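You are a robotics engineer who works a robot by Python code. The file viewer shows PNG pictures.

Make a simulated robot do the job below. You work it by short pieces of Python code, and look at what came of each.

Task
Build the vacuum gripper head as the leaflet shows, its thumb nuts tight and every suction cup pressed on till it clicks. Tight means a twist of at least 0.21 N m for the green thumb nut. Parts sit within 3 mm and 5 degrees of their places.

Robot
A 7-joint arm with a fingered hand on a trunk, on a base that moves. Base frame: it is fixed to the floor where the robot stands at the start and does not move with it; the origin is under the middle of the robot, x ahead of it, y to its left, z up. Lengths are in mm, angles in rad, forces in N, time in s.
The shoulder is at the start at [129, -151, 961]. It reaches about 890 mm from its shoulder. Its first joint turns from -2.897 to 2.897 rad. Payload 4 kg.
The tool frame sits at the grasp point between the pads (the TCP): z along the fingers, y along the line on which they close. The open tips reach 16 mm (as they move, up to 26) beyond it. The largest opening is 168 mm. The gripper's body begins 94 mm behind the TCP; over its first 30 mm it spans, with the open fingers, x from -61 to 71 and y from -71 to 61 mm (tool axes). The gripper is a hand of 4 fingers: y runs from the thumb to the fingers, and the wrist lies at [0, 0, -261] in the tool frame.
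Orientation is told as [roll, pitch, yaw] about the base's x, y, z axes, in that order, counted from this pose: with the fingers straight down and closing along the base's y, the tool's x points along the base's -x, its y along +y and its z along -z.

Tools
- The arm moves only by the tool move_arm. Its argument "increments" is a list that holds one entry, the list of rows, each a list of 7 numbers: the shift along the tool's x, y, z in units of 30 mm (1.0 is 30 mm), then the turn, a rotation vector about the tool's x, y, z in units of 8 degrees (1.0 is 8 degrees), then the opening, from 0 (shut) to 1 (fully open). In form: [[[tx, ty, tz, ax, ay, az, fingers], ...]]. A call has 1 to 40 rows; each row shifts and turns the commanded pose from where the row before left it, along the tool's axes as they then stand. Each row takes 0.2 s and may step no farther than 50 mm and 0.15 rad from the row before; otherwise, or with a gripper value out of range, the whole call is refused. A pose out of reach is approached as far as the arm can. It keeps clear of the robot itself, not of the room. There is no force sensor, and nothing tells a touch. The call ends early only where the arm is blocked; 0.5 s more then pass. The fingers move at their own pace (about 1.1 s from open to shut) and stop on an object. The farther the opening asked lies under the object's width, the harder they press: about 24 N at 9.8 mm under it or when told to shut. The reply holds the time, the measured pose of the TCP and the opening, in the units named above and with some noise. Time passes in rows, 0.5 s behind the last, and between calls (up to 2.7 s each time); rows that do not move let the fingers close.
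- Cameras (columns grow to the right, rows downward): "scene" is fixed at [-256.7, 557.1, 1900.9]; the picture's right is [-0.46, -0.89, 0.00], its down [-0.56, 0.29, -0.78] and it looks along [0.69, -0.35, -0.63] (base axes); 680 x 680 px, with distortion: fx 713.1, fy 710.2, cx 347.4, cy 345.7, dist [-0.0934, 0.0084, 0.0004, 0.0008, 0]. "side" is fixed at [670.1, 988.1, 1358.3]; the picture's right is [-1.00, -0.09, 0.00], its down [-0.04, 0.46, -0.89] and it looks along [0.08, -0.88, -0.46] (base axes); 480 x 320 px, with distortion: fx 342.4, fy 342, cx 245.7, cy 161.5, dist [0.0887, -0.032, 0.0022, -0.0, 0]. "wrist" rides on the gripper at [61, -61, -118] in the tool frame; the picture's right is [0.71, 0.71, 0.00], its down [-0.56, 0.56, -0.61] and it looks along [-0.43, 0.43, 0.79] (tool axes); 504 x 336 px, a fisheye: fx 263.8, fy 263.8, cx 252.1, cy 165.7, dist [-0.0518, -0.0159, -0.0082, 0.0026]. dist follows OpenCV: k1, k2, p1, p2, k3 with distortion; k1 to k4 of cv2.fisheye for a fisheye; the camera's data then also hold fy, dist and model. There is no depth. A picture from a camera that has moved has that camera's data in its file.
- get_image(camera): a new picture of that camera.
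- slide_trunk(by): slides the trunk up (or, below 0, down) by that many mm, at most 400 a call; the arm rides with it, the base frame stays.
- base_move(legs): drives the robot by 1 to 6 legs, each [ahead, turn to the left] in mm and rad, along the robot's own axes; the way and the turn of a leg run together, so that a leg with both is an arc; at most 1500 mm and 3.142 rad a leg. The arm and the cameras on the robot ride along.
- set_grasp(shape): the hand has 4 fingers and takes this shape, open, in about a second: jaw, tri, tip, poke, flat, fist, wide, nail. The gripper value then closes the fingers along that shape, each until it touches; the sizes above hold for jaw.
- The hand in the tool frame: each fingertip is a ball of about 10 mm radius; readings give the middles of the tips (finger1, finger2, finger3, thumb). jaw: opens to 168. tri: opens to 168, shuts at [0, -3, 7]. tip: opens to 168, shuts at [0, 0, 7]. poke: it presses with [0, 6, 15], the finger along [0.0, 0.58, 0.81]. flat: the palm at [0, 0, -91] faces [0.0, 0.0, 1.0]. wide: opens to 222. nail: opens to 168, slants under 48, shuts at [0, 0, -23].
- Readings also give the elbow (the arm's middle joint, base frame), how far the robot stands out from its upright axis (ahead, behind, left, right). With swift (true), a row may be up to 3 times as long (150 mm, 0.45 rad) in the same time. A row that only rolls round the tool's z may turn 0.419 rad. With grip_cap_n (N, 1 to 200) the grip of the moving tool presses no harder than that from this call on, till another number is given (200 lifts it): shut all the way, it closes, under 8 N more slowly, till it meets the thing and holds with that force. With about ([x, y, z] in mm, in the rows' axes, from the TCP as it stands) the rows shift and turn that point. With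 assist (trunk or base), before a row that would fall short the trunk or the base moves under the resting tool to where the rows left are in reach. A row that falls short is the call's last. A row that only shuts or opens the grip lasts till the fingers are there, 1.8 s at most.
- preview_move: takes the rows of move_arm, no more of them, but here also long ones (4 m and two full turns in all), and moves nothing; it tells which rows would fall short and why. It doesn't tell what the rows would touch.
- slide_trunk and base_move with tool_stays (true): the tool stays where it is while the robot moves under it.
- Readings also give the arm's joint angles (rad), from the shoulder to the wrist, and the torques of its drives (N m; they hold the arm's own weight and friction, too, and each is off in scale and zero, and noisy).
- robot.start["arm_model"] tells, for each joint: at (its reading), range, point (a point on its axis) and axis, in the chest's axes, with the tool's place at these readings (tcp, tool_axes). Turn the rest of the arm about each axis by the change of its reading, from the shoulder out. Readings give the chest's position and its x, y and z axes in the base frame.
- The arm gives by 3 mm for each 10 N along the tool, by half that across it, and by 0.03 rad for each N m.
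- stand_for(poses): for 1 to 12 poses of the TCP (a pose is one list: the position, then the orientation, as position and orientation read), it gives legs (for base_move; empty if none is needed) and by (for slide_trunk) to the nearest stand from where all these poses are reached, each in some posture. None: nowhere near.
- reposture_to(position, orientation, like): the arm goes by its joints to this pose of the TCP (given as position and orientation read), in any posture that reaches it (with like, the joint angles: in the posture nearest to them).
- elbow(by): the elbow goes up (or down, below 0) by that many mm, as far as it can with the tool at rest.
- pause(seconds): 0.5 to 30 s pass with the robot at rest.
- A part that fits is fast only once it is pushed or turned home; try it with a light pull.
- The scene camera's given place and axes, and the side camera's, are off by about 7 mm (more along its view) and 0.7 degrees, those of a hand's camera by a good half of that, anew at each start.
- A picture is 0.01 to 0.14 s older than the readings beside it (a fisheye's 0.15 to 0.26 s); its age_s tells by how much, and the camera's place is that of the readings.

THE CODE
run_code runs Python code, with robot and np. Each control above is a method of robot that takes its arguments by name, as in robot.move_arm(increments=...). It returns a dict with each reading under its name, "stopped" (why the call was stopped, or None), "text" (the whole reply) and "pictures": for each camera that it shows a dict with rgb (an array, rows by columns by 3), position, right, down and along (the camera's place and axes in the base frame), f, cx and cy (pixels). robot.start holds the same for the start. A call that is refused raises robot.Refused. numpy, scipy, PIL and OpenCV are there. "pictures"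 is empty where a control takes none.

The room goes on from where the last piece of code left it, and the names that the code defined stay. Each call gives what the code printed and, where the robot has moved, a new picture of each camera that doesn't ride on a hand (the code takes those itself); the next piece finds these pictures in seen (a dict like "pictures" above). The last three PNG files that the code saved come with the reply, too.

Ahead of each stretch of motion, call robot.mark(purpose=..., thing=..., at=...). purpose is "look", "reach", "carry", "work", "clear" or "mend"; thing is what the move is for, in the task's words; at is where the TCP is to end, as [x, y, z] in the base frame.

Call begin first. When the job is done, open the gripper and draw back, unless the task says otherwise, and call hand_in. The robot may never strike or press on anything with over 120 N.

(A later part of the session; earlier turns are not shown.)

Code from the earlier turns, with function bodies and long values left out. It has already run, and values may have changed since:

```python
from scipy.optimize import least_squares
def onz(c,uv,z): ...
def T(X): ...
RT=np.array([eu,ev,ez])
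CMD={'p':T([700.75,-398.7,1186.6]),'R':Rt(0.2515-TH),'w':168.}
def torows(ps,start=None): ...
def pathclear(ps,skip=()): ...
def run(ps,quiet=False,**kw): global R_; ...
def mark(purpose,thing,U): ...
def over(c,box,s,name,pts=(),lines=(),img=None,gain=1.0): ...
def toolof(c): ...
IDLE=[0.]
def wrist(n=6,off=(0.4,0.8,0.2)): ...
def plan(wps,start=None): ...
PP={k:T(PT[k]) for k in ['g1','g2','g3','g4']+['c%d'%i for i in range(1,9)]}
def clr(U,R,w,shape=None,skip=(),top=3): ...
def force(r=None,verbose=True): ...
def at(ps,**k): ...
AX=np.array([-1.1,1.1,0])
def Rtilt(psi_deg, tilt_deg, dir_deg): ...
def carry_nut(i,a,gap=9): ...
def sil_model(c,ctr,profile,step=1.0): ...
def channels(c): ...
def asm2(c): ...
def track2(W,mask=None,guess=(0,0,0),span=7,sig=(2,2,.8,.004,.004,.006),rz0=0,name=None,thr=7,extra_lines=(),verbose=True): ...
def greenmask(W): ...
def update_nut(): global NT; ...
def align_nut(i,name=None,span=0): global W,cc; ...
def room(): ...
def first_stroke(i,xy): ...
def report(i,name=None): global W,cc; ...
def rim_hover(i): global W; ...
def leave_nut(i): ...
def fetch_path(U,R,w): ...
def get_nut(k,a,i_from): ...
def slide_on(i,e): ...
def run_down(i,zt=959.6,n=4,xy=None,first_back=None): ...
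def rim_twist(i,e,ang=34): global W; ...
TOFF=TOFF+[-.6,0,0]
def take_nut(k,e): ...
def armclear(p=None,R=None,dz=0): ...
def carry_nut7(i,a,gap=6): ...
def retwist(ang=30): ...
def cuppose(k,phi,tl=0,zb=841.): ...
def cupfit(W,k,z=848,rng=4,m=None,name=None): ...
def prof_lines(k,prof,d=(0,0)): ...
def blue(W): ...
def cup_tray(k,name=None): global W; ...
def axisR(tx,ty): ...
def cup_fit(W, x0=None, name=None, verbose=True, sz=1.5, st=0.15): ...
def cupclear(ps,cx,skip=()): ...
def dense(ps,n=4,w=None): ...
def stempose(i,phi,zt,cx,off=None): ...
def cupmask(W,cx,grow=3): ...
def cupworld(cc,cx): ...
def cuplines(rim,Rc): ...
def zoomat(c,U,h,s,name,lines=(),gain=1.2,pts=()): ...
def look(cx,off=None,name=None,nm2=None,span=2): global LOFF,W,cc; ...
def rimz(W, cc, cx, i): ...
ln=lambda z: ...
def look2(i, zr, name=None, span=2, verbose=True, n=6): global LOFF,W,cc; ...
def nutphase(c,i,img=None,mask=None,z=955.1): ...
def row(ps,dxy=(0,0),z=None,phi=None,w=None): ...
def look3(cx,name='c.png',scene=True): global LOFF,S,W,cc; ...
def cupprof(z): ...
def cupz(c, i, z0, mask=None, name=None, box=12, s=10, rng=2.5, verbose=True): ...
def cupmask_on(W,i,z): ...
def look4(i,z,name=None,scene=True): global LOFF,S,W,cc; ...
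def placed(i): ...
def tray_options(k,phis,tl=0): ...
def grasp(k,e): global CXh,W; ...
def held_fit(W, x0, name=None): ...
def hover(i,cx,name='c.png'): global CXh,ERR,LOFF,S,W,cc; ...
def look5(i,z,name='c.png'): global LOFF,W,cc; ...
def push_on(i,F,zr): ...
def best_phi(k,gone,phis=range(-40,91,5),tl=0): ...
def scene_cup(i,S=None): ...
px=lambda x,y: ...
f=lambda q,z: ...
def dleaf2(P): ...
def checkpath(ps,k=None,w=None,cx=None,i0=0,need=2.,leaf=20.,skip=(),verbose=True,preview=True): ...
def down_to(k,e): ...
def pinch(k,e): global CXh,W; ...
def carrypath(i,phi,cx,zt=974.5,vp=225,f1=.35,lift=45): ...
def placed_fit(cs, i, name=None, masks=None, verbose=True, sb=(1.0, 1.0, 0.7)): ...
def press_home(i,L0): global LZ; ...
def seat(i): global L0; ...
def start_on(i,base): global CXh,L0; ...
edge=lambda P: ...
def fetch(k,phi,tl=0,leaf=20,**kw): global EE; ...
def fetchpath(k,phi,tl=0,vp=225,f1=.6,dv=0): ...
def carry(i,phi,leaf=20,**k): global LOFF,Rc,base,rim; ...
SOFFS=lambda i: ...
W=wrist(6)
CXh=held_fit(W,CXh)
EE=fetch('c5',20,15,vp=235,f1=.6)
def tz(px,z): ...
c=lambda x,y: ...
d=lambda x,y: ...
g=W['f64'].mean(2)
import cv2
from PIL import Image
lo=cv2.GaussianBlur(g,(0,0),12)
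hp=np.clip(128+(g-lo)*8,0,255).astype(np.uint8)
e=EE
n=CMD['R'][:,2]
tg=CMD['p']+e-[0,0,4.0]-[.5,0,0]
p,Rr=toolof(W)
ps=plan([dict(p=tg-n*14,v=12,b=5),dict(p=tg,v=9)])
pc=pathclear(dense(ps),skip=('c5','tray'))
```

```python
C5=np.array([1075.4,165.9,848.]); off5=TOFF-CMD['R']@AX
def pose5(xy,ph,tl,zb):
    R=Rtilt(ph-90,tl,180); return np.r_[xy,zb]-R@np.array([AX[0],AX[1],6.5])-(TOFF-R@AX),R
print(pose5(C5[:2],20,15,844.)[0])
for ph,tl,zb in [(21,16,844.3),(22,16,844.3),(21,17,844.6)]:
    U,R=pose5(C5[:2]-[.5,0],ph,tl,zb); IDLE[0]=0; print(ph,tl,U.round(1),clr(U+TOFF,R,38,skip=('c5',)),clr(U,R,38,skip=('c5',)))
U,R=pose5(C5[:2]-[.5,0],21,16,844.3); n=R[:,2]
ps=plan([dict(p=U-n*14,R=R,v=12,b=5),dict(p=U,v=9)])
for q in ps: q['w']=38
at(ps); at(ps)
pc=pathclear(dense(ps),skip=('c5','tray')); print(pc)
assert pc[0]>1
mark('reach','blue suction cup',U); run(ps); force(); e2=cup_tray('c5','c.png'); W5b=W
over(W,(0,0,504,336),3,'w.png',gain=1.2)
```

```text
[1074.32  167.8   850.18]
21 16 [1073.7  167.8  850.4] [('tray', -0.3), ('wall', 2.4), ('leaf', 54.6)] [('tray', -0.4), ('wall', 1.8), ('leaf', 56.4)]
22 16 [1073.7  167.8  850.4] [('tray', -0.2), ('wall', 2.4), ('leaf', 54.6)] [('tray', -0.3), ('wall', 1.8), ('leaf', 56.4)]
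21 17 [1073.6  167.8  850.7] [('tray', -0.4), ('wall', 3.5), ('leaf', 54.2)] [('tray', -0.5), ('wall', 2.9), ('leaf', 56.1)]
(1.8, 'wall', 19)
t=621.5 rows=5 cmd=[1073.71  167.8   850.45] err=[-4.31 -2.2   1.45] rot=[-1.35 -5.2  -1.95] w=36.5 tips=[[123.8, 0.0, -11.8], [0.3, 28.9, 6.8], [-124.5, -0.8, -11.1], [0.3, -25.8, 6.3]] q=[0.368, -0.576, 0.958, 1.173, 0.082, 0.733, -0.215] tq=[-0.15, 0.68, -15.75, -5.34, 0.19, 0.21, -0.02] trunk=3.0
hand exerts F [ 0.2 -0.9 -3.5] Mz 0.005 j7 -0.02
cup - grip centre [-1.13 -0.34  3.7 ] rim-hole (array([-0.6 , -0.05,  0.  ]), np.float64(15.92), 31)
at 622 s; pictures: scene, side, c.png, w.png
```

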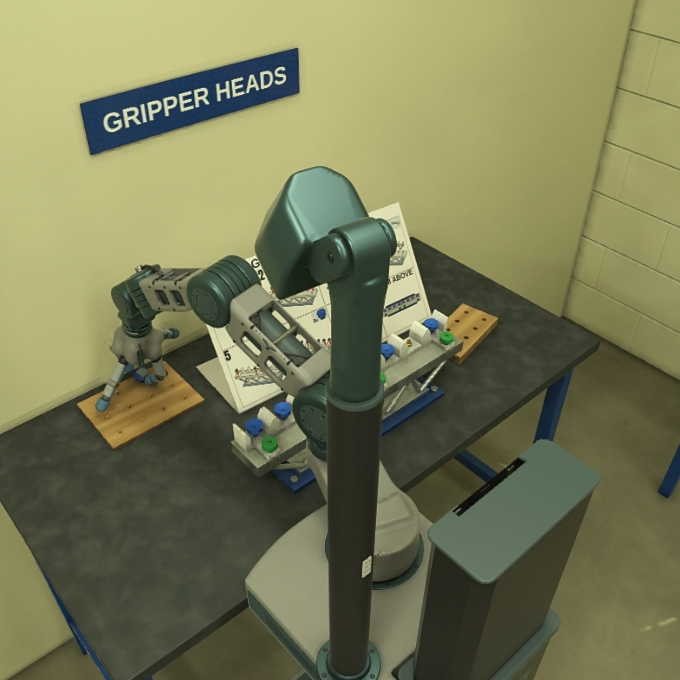

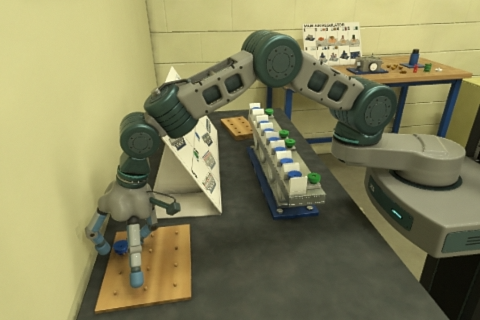

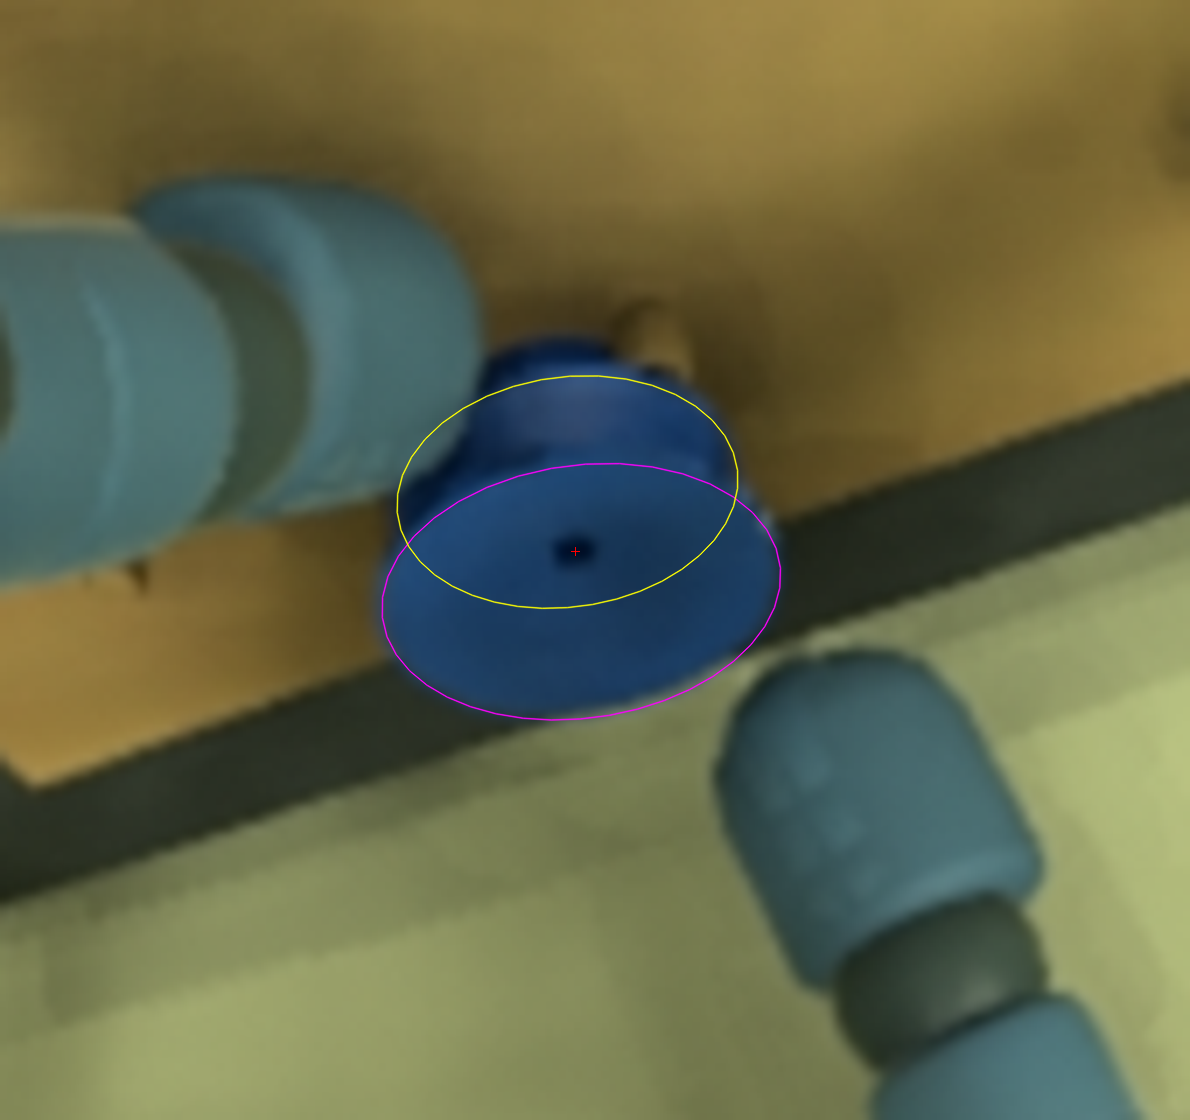

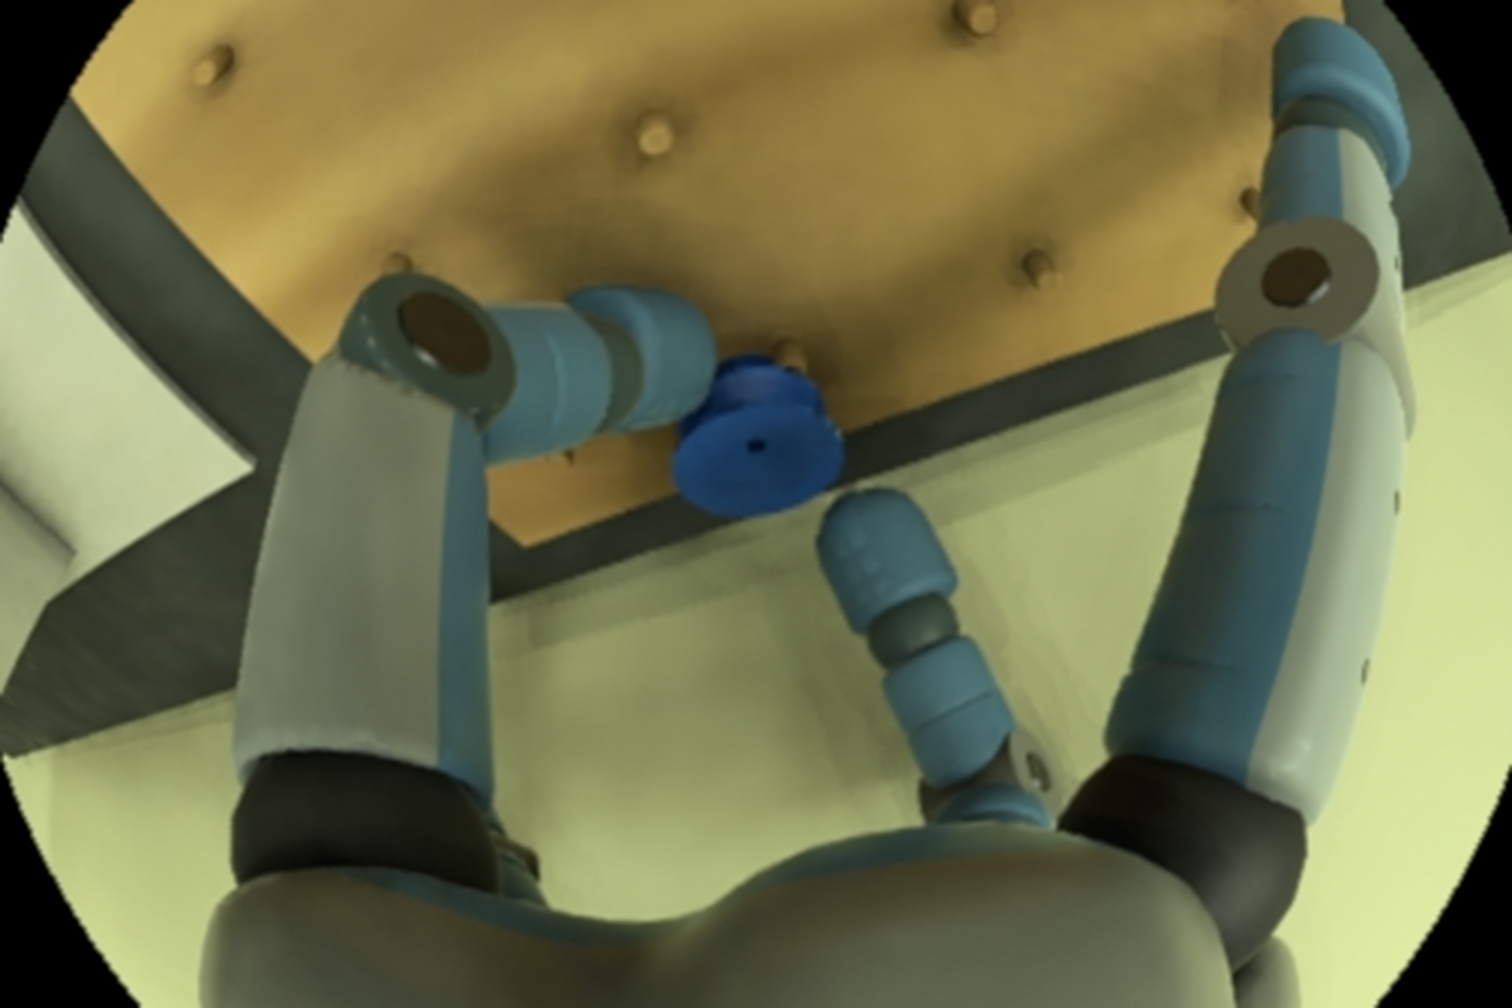

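```python
mark('reach','blue suction cup',CMD['p'])
ps=[]; row(ps,w=0); at(ps); run(ps,grip_cap_n=8); force()
W=wrist(8,off=tuple(TOFF-CMD['R']@AX)); over(W,(170,70,340,230),7,'c.png',gain=1.3)
print('upright axis in tool',CMD['R'].T@[0,0,-1])
x0=np.array([-1.1,1.,3,0,0.]); d=CMD['R'].T@[0,0,-1]
s=least_squares(lambda a:axisR(*a)@[0,0,1]-d,[0,0]); x0[3:]=s.x; print(np.degrees(s.x)); UP5=s.x.copy()
x5=cup_fit(W,x0,'c2.png',sz=2.5,st=.3)
```

```text
t=623.1 rows=2 cmd=[1073.71  167.8   850.45] err=[-4.59 -2.86  0.55] rot=[-2.04 -3.33 -2.15] w=27.2 tips=[[108.3, -0.4, 0.1], [-0.3, 22.0, 6.8], [-108.1, 0.5, 0.2], [-0.1, -22.3, 6.3]] q=[0.368, -0.578, 0.958, 1.175, 0.082, 0.731, -0.216] tq=[-0.28, 0.18, -16.76, -6.01, 0.01, -0.21, -0.01] trunk=3.0
hand exerts F [ 1.4 -0.1 -2.5] Mz -0.002 j7 -0.01
upright axis in tool [ 0.1  -0.26  0.96]
[14.94  5.73]
cup rim [-0.88  1.88  1.68] tilt deg [14.3  4.9] sd [0.33 0.35 0.66] [0.8 0.8] n 61 med 0.14 hole res [-0.1  -0.08]
at 623 s; pictures: scene, side, c.png, c2.png
```

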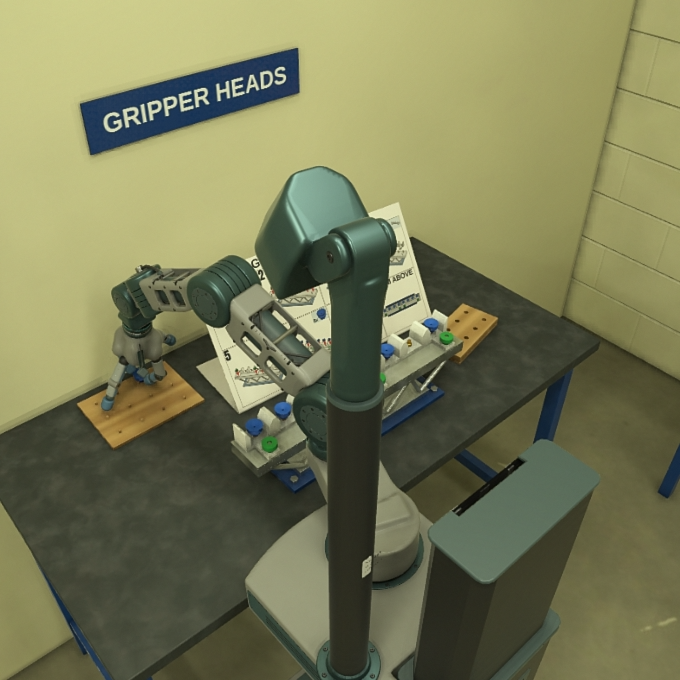

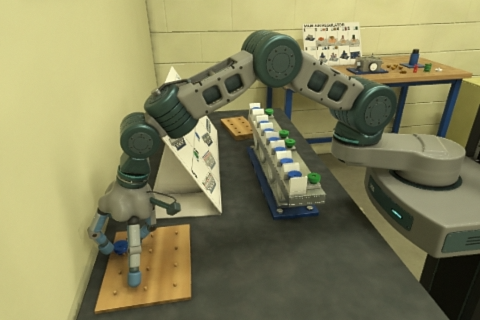

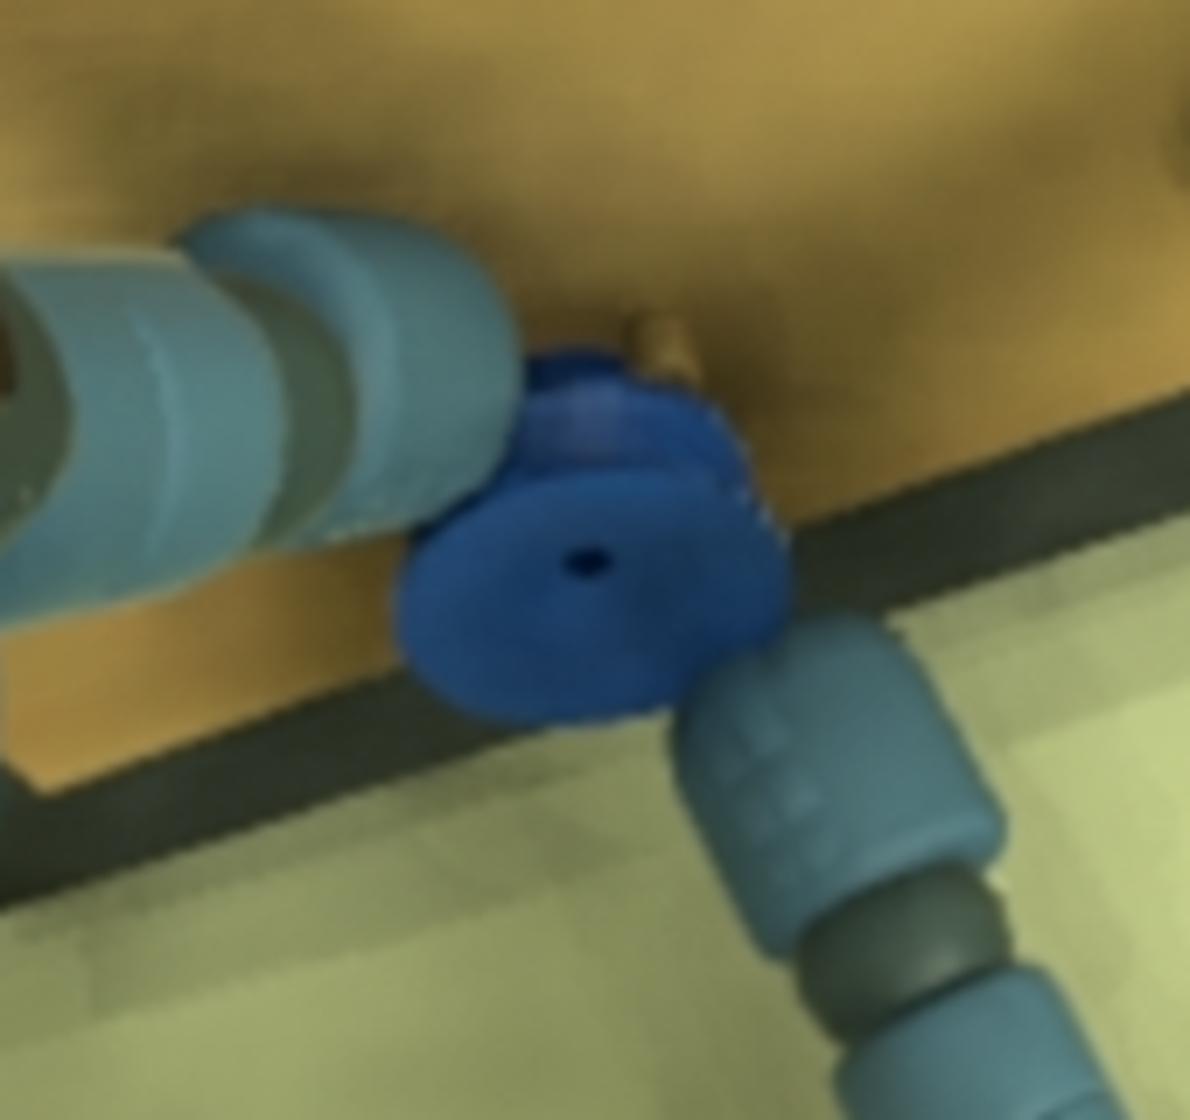

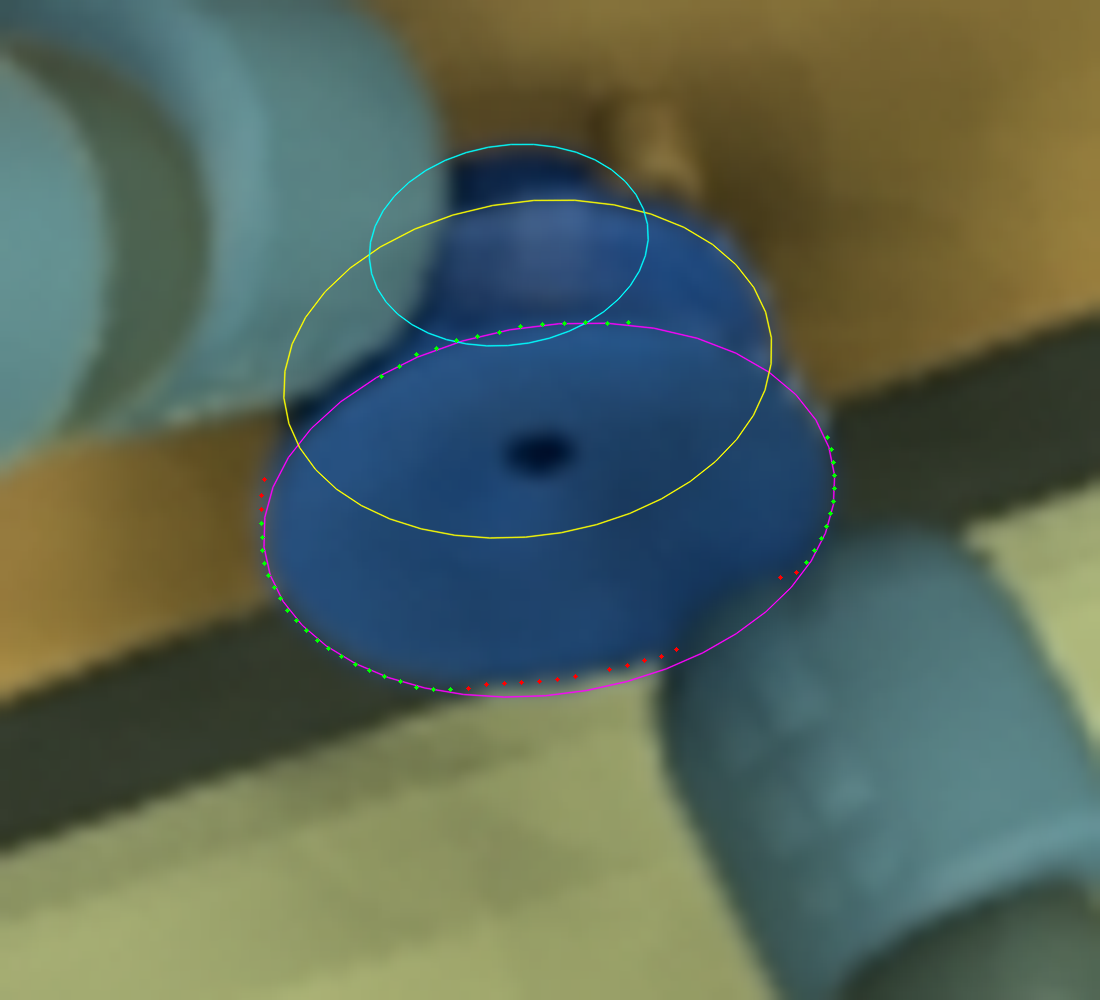

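```python
z0=CMD['p'][2]; d=np.array([-23.,-13.])
mark('carry','blue suction cup',np.r_[CMD['p'][:2]+d,z0+.8])
ps=[]; row(ps,d*.04,z=z0+2.2); row(ps,d*.22,z=z0+3); row(ps,d*.36,z=z0+3); row(ps,d*.28,z=z0+2.5); row(ps,d*.1,z=z0+1.2); row(ps,z=z0+.8)
run(ps); force()
W=wrist(8,off=tuple(TOFF-CMD['R']@AX)); over(W,(170,70,340,230),7,'c.png',gain=1.3)
x5b=cup_fit(W,x5,'c2.png',sz=2.5,st=.3)
```

```text
t=624.7 rows=6 cmd=[1050.71  154.8   851.25] err=[-4.62 -2.99  0.75] rot=[-1.44 -2.05 -2.26] w=27.2 tips=[[98.7, 0.4, 4.3], [-0.3, 22.0, 6.8], [-99.7, 0.0, 4.2], [-0.1, -22.3, 6.3]] q=[0.433, -0.641, 0.88, 1.321, 0.077, 0.663, -0.208] tq=[0.14, 0.66, -17.11, -6.8, 0.07, -0.31, -0.04] trunk=3.0
hand exerts F [ 1.3 -0.6 -0.4] Mz 0.033 j7 -0.04
cup rim [-2.3   3.04  4.64] tilt deg [13.2  5.5] sd [0.45 0.52 0.97] [0.8 1. ] n 60 med 0.25 hole res [-0.09 -0.15]
at 625 s; pictures: scene, side, c.png, c2.png
```

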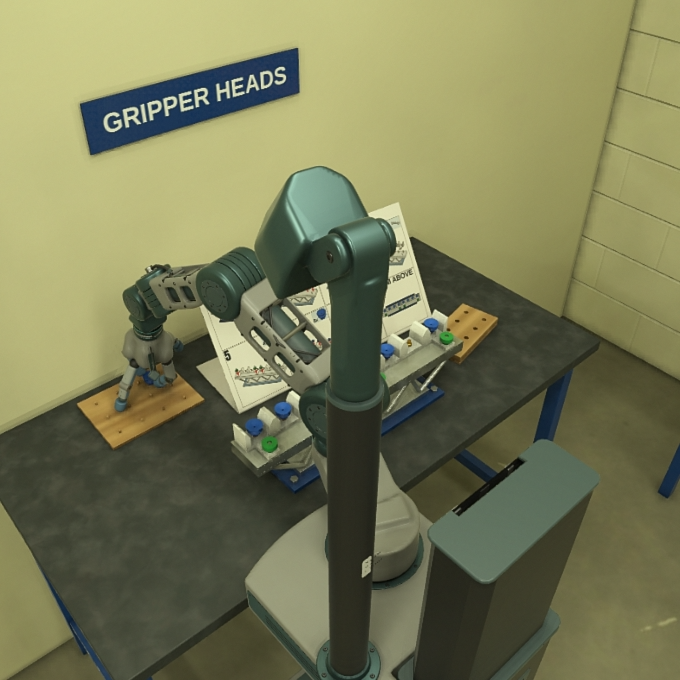

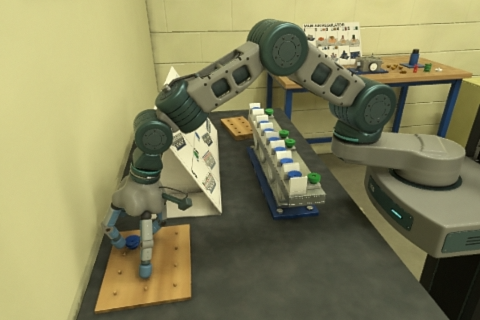

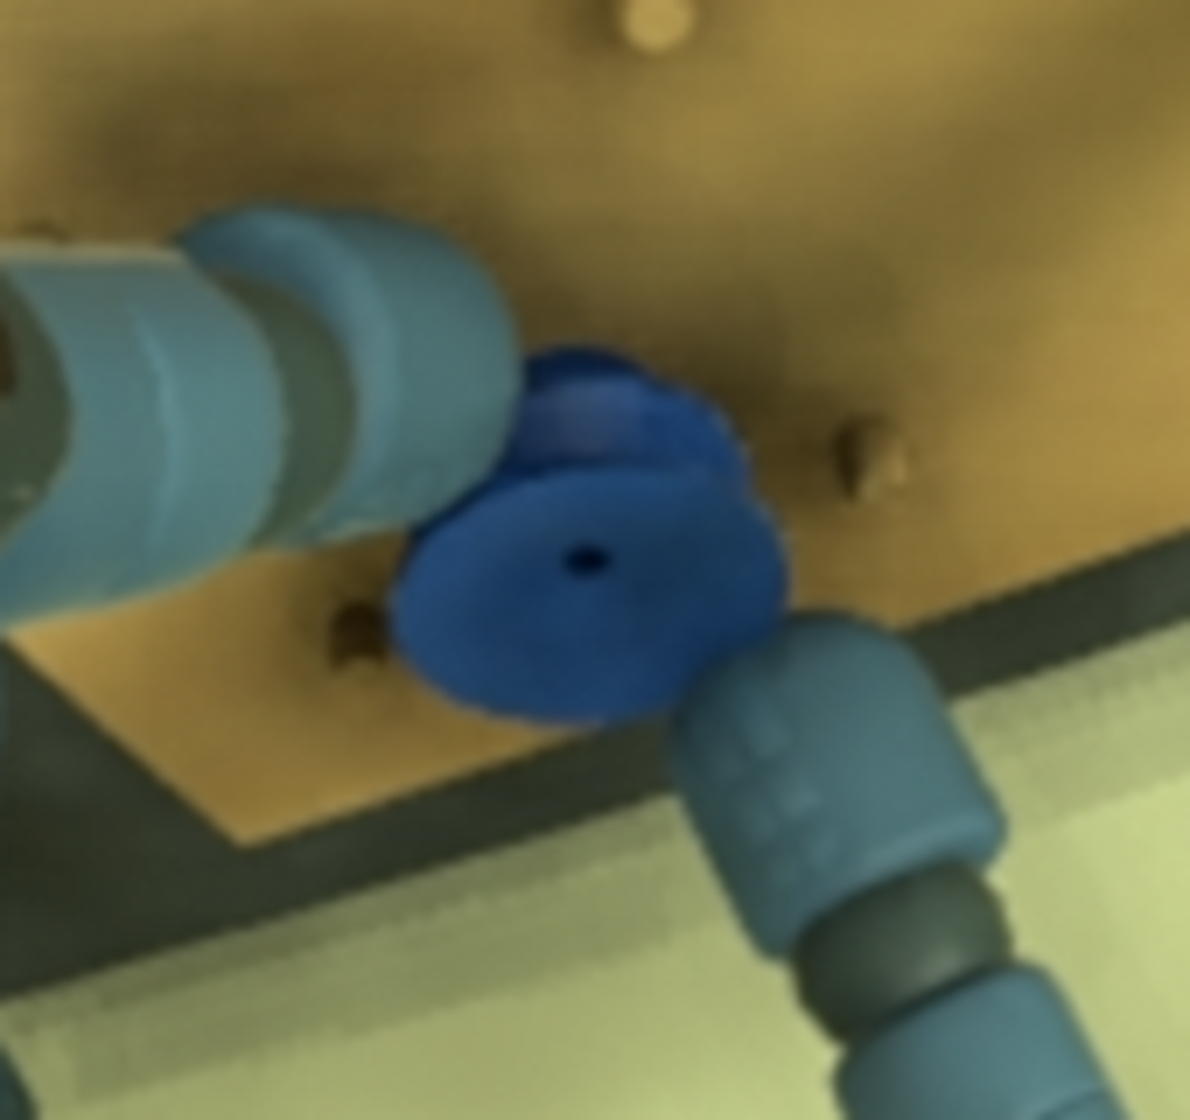

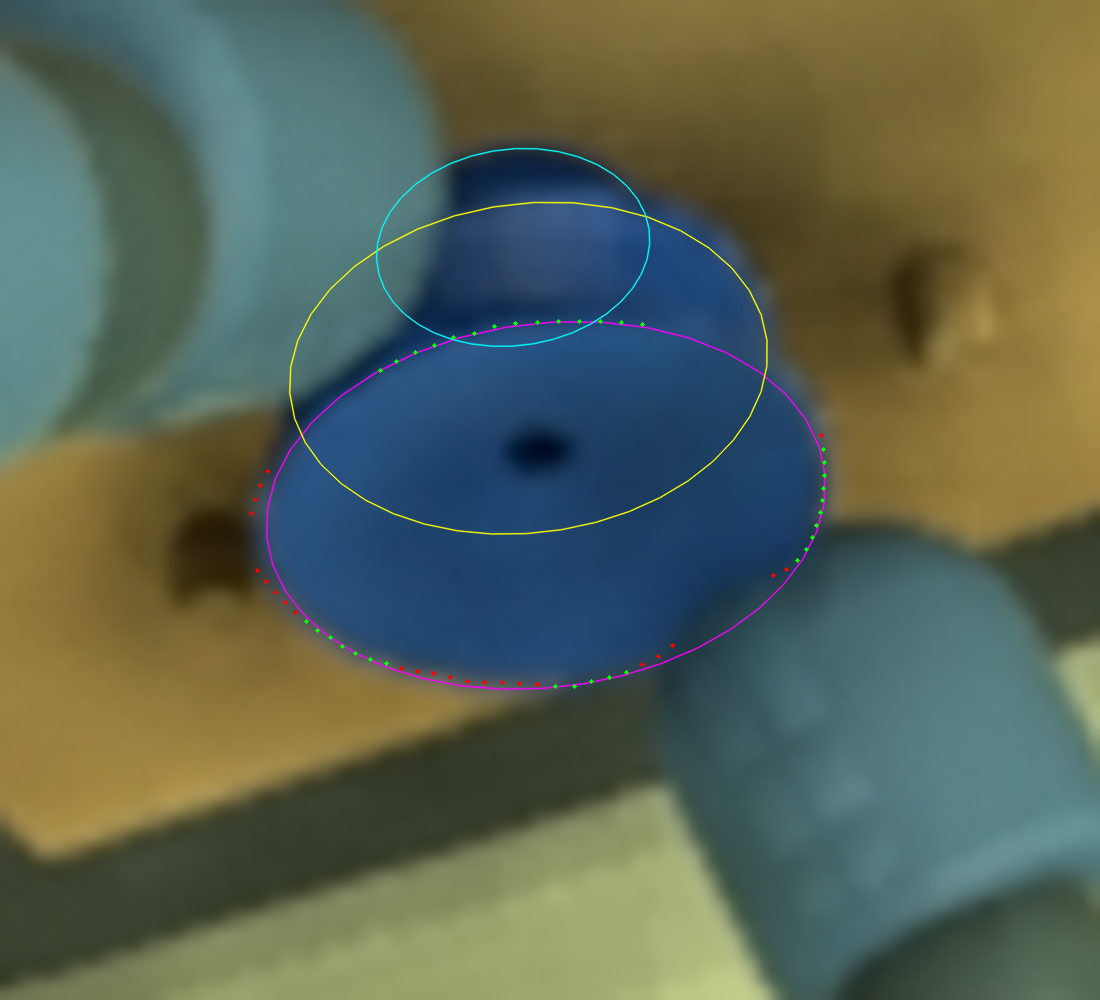

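```python
C5n=np.array([1074.9-23,165.7-13]); PP['c5'][:2]=C5n
ps=[]; row(ps,w=36)
for tl,zb,w in [(13,845.4,42),(7,844.2,42),(2,842.6,42),(0,841.8,42)]:
    U,R=pose5(C5n,21+(16-tl)/16,tl,zb); ps.append(dict(p=U,R=R,w=w))
at(ps); at(ps)
IDLE[0]=0; pc=pathclear(dense(ps),skip=('c5','tray')); print(pc,[q['p'].round(1) for q in ps], clr(ps[-1]['p'],ps[-1]['R'],42,skip=('c5',)))
pv=robot.preview_move(increments=[torows(ps)])['text'].split('\n')[0]; print(pv)
assert pc[0]>3 and pv.startswith('every row')
mark('reach','blue suction cup',ps[-1]['p']); run(ps); force(); e2=cup_tray('c5','c.png')
```

```text
(7.4, 'wall', 27) [array([1050.7,  154.8,  851.2]), array([1051. ,  154.6,  851.6]), array([1051.7,  154.6,  850.6]), array([1052.3,  154.6,  849. ]), array([1052.5,  154.6,  848.2]), array([1052.5,  154.6,  848.2]), array([1052.5,  154.6,  848.2])] [('tray', 4.6), ('wall', 7.4), ('leaf', 59.4)]
every row is in reach
t=627.1 rows=7 cmd=[1052.5  154.6  848.2] err=[-4.27 -2.11  1.  ] rot=[-3.72 -1.48 -8.88] w=40.8 tips=[[124.4, -0.2, -12.8], [-0.1, 29.7, 6.9], [-124.8, 0.2, -12.4], [-0.3, -31.1, 7.0]] q=[0.208, -0.318, 1.14, 0.798, 0.007, 1.203, -0.271] tq=[-1.15, 0.03, -18.49, -7.25, -0.05, 0.05, 0.04] trunk=3.0
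hand exerts F [-0.3  0.6 -0.4] Mz -0.058 j7 0.04
cup - grip centre [0.79 0.16 6.2 ] rim-hole (array([-0.16, -0.03,  0.  ]), np.float64(16.08), 25)
at 627 s; pictures: scene, side, c.png
```

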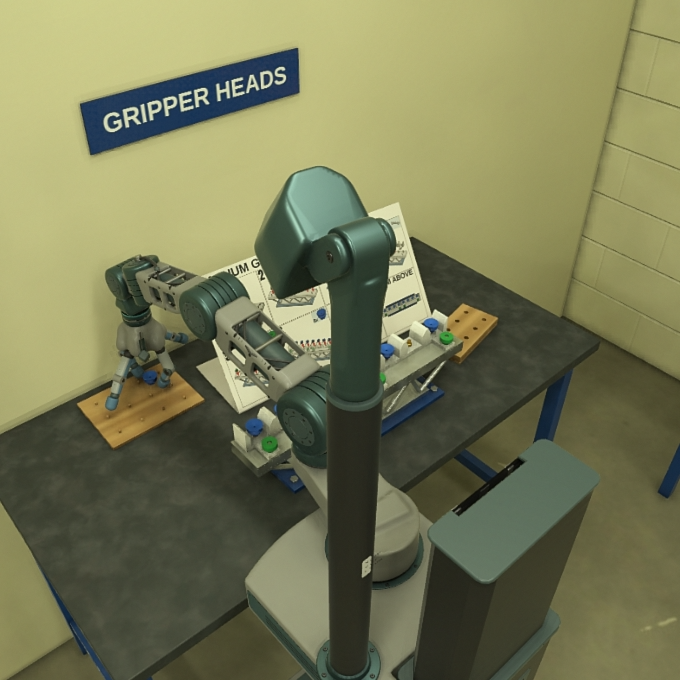

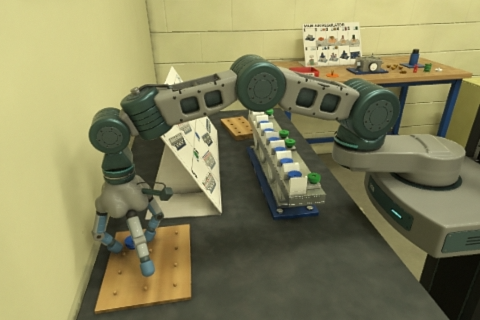

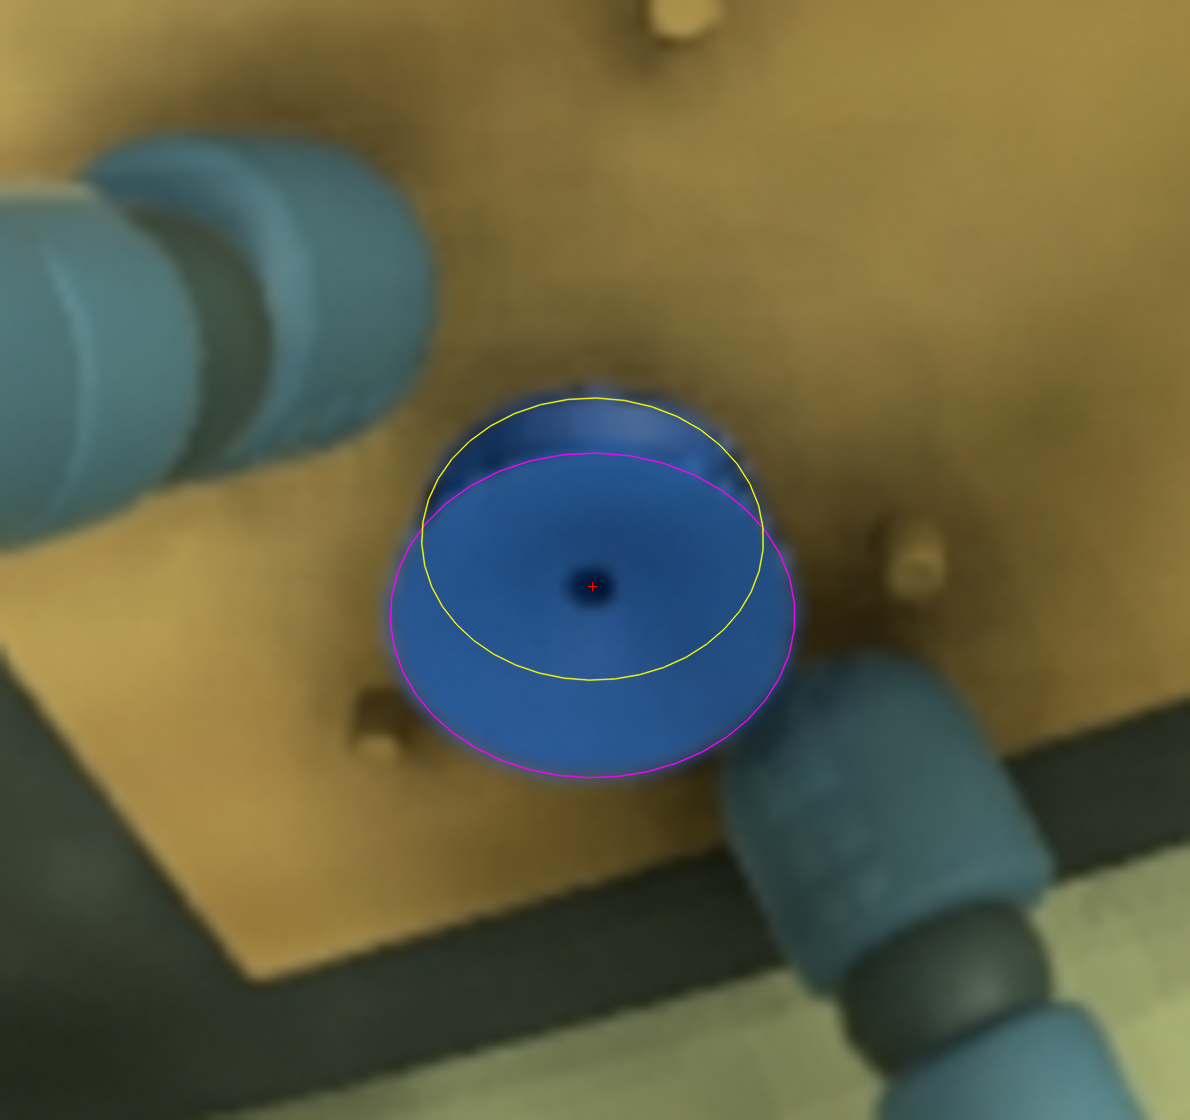

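```python
pinch('c5',e2)
for ph in (21,22,23):
    IDLE[0]=1; U,R=stempose(6,ph,960.5,CXh); print(ph,clr(U+SOFFS(6),R,23,top=4))
for kw in [dict(vp=235,f1=.35),dict(vp=240,f1=.5,lift=50)]:
    ps,U=carrypath(6,21.5,CXh,zt=974,**kw); print(kw); checkpath(ps,w=23,cx=CXh,i0=8)
for q in ps: print(q['p'].round(0))
```

```text
t=629.1 rows=3 cmd=[1052.97  154.7   848.2 ] err=[-4.14 -1.85  0.9 ] rot=[-2.97 -3.34 -8.87] w=25.0 tips=[[105.9, 0.5, -0.7], [-0.4, 22.0, 7.9], [-103.8, 0.3, 1.7], [0.4, -18.4, 5.8]] q=[0.206, -0.314, 1.143, 0.792, 0.007, 1.203, -0.271] tq=[-0.24, 0.1, -18.96, -6.82, -0.01, 0.0, 0.0] trunk=3.0
hand exerts F [-0.1 -0.2 -0.1] Mz -0.012 j7 0.0
cup rim [ 0.52  2.44 -3.62] tilt deg [ 3.1 -0.9] sd [0.36 0.43 0.79] [0.8 1.2] n 65 med 0.36 hole res [-0.14 -0.05]
  held [ 0.12  2.86 -2.83] moved along ray 0.79 y by tips 3.15
21 [('barR', -0.4), ('p6', 3.1), ('cup7', 9.2), ('cup5', 12.5)]
22 [('barR', 0.0), ('p6', 3.1), ('cup7', 10.1), ('cup5', 13.5)]
23 [('barR', -0.4), ('p6', 3.1), ('cup7', 11.1), ('cup5', 14.6)]
{'vp': 235, 'f1': 0.35}
28 rows; clear [(4.5, 'barR', 95), (4.5, 'barR', 95), (1.4, 'barR', 95)] leaflet 48.1 cup (3.8, 'p6', 95) | every row is in reach | NOT OK
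{'vp': 240, 'f1': 0.5, 'lift': 50}
29 rows; clear [(4.5, 'barR', 99), (4.5, 'barR', 99), (1.4, 'barR', 99)] leaflet 48.1 cup (3.8, 'p6', 99) | every row is in reach | NOT OK
[1053.  155.  862.]
[1053.  155.  875.]
[1052.  155.  889.]
[1045.  160.  901.]
[1019.  176.  915.]
[985. 198. 932.]
[951. 219. 949.]
[915. 233. 968.]
[876. 237. 987.]
[ 837.  233. 1006.]
[ 801.  217. 1024.]
[ 779.  182. 1032.]
[ 769.  139. 1035.]
[ 760.   97. 1037.]
[ 750.   55. 1040.]
[ 740.   12. 1042.]
[ 731.  -30. 1044.]
[ 721.  -72. 1047.]
[ 712. -115. 1049.]
[ 702. -157. 1050.]
[ 694. -200. 1049.]
[ 687. -242. 1047.]
[ 683. -267. 1037.]
[ 681. -274. 1017.]
[ 681. -276.  999.]
[ 681. -276.  986.]
[ 681. -276.  974.]
[ 681. -276.  974.]
[ 681. -276.  974.]
at 629 s; pictures: scene, side, c.png
```

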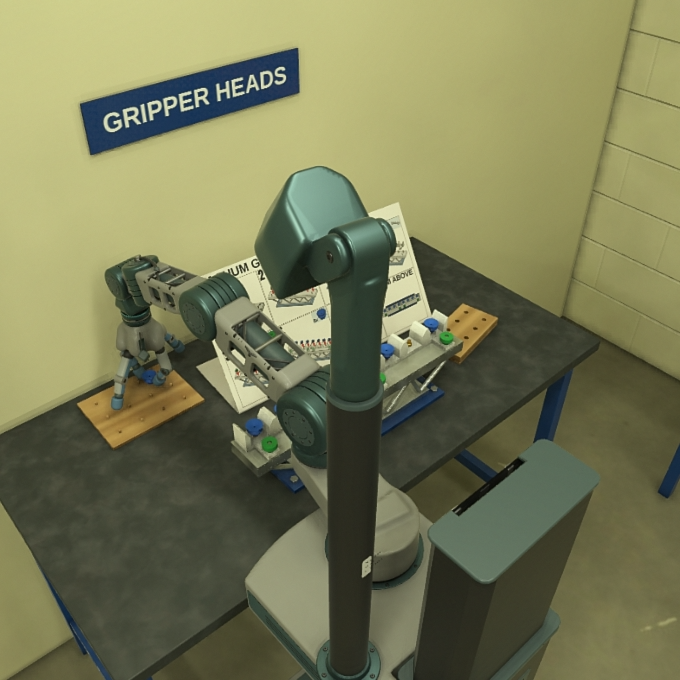

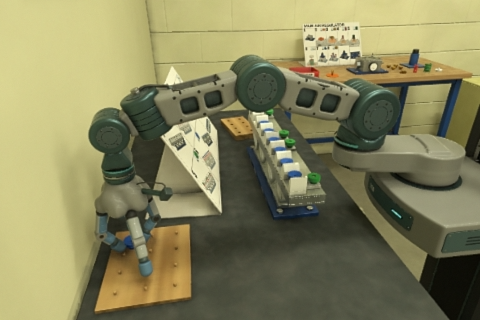

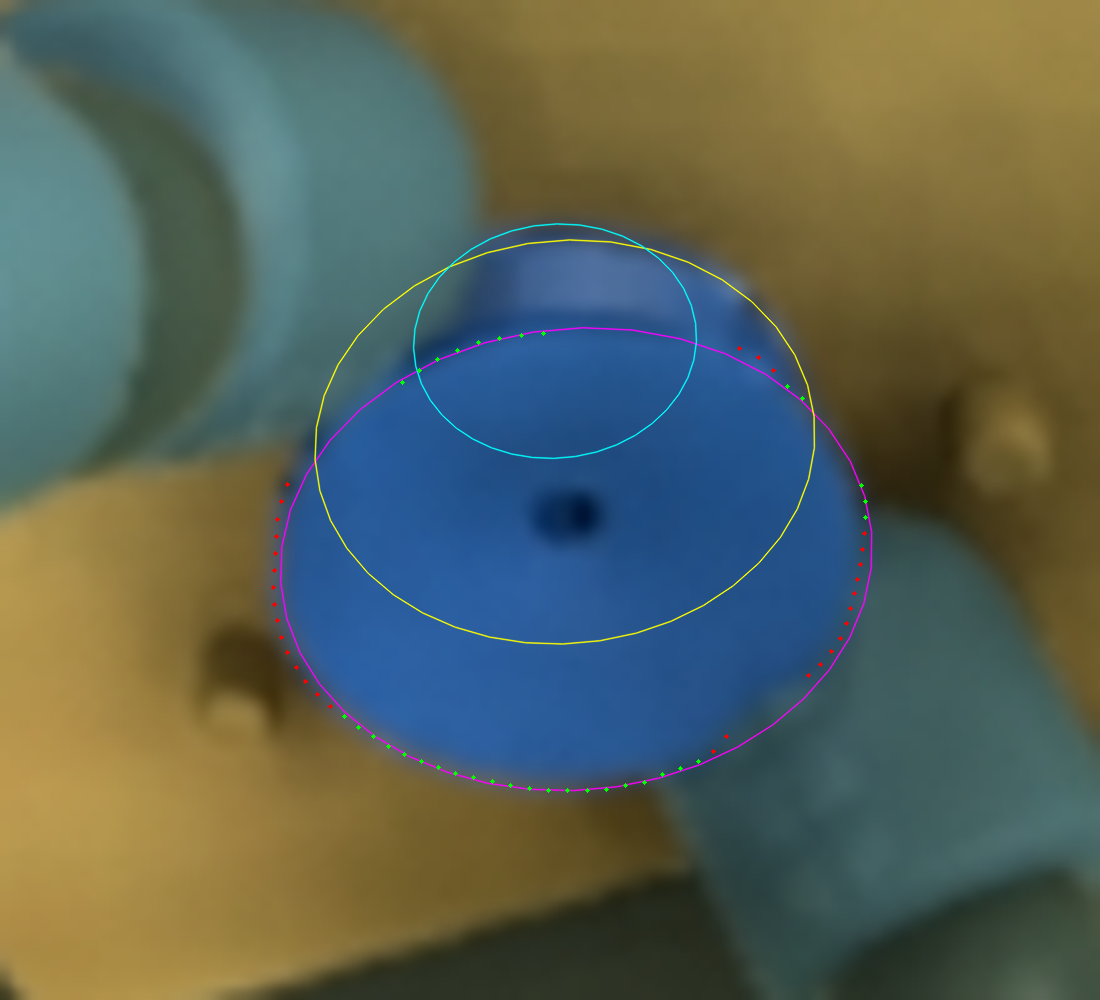

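```python
W=wrist(8); CXh=held_fit(W,[-.9,2,-3.5,0,0],'c.png')
for ph in (-23.5,20,21,22,23,24):
    out=[]
    for z in (974,961):
        IDLE[0]=1; U,R=stempose(6,ph,z,CXh); out.append(clr(U+SOFFS(6),R,23,top=2))
    print(ph,out, 'cmd',clr(np.r_[U[:2],974],R,23,top=1))
IDLE[0]=1; U,R=stempose(5,-23.5,961,np.array([-.5,1.7,-3.7])); print('stem5 ref',clr(U+SOFFS(5),R,23,top=2,skip=('cup5',)))
print([ (i,SOFFS(i).round(2)) for i in (4,5,6,7)])
```

```text
cup rim [ 0.52  2.49 -3.55] tilt deg [ 3.1 -1.2] sd [0.37 0.43 0.8 ] [0.8 1.2] n 66 med 0.42 hole res [-0.14 -0.05]
  held [ 0.15  2.88 -2.81] moved along ray 0.74 y by tips 3.15
-23.5 [[('barR', 4.2), ('nut7', 4.2)], [('nut7', -5.6), ('barR', -0.3)]] cmd [('barR', 3.4)]
20 [[('barR', -1.0), ('p6', 11.0)], [('barR', -2.0), ('p6', 3.3)]] cmd [('barR', -1.1)]
21 [[('barR', 0.7), ('p6', 11.0)], [('barR', -0.4), ('p6', 3.3)]] cmd [('barR', 0.6)]
22 [[('barR', 2.4), ('p6', 11.0)], [('barR', 0.0), ('p6', 3.3)]] cmd [('barR', 2.3)]
23 [[('barR', 4.1), ('p6', 11.0)], [('barR', -0.4), ('p6', 3.3)]] cmd [('barR', 3.9)]
24 [[('barR', 3.7), ('p6', 11.0)], [('barR', -0.8), ('p6', 3.3)]] cmd [('barR', 3.6)]
stem5 ref [('barR', -0.7), ('p5', 4.4)]
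[(4, array([-6. ,  0.2,  0.4])), (5, array([-6.07, -0.1 ,  0.4 ])), (6, array([-6.13, -0.4 ,  0.4 ])), (7, array([-6.2, -0.7,  0.4]))]
at 629 s; pictures: c.png
```

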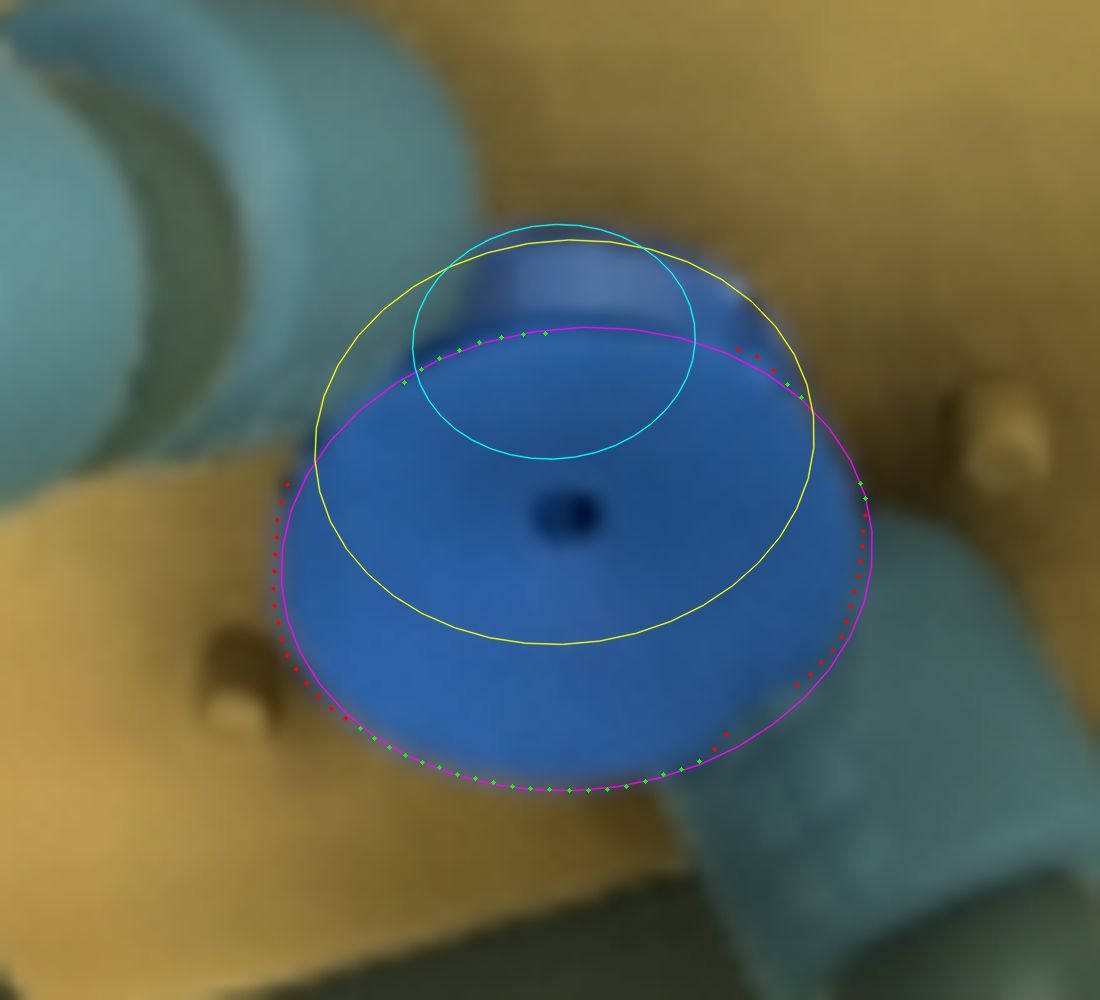

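```python
CXh=np.array([-.3,2.5,-3.2,np.radians(2),0.])
carry(6,23,vp=235,f1=.35,zt=974)
```

```text
28 rows; clear [(4.5, 'barR', 103), (4.5, 'barR', 103), (3.6, 'barR', 103)] leaflet 48.1 cup (4.2, 'p6', 95) | every row is in reach | OK
t=634.8 rows=28 cmd=[ 680.71 -276.03  974.  ] err=[-7.04 -1.64  1.6 ] rot=[-3.25  5.14 -6.33] w=25.7 tips=[[97.3, 0.1, 4.6], [-0.3, 20.8, 5.6], [-96.5, -0.4, 5.3], [-0.4, -20.2, 5.9]] q=[1.332, -0.621, 0.26, 1.831, 0.014, 1.052, -1.114] tq=[-0.41, 0.0, -11.54, -6.21, 0.02, 0.0, 0.01] trunk=3.0
hand exerts F [-0.2  0.1 -0.4] Mz -0.023 j7 0.01
cup rim [-0.46  2.15 -3.02] tilt deg [ 0.7 -1.2] sd [0.29 0.31 0.58] [0.9 1. ] n 70 med 0.41 hole res [-0.04 -0.12]
  held [-0.16  1.84 -3.6 ] moved along ray -0.59 y by tips 1.65
track2 n {0: 96, 3: 5, 4: 15, 5: 51} med 0.06 vis-cmd [-8.19 -0.28  0.64] rot [-1.76  1.56 -4.78] sd [0.17 0.24 0.27] bias [ 0.11  0.   -0.   -0.01 -0.17 -0.21]
  rim [ 674.29 -275.74  978.24] base [ 674.18 -276.31  956.24] to go [2.79 0.41]
at 635 s; pictures: scene, side, c.png, t.png
```

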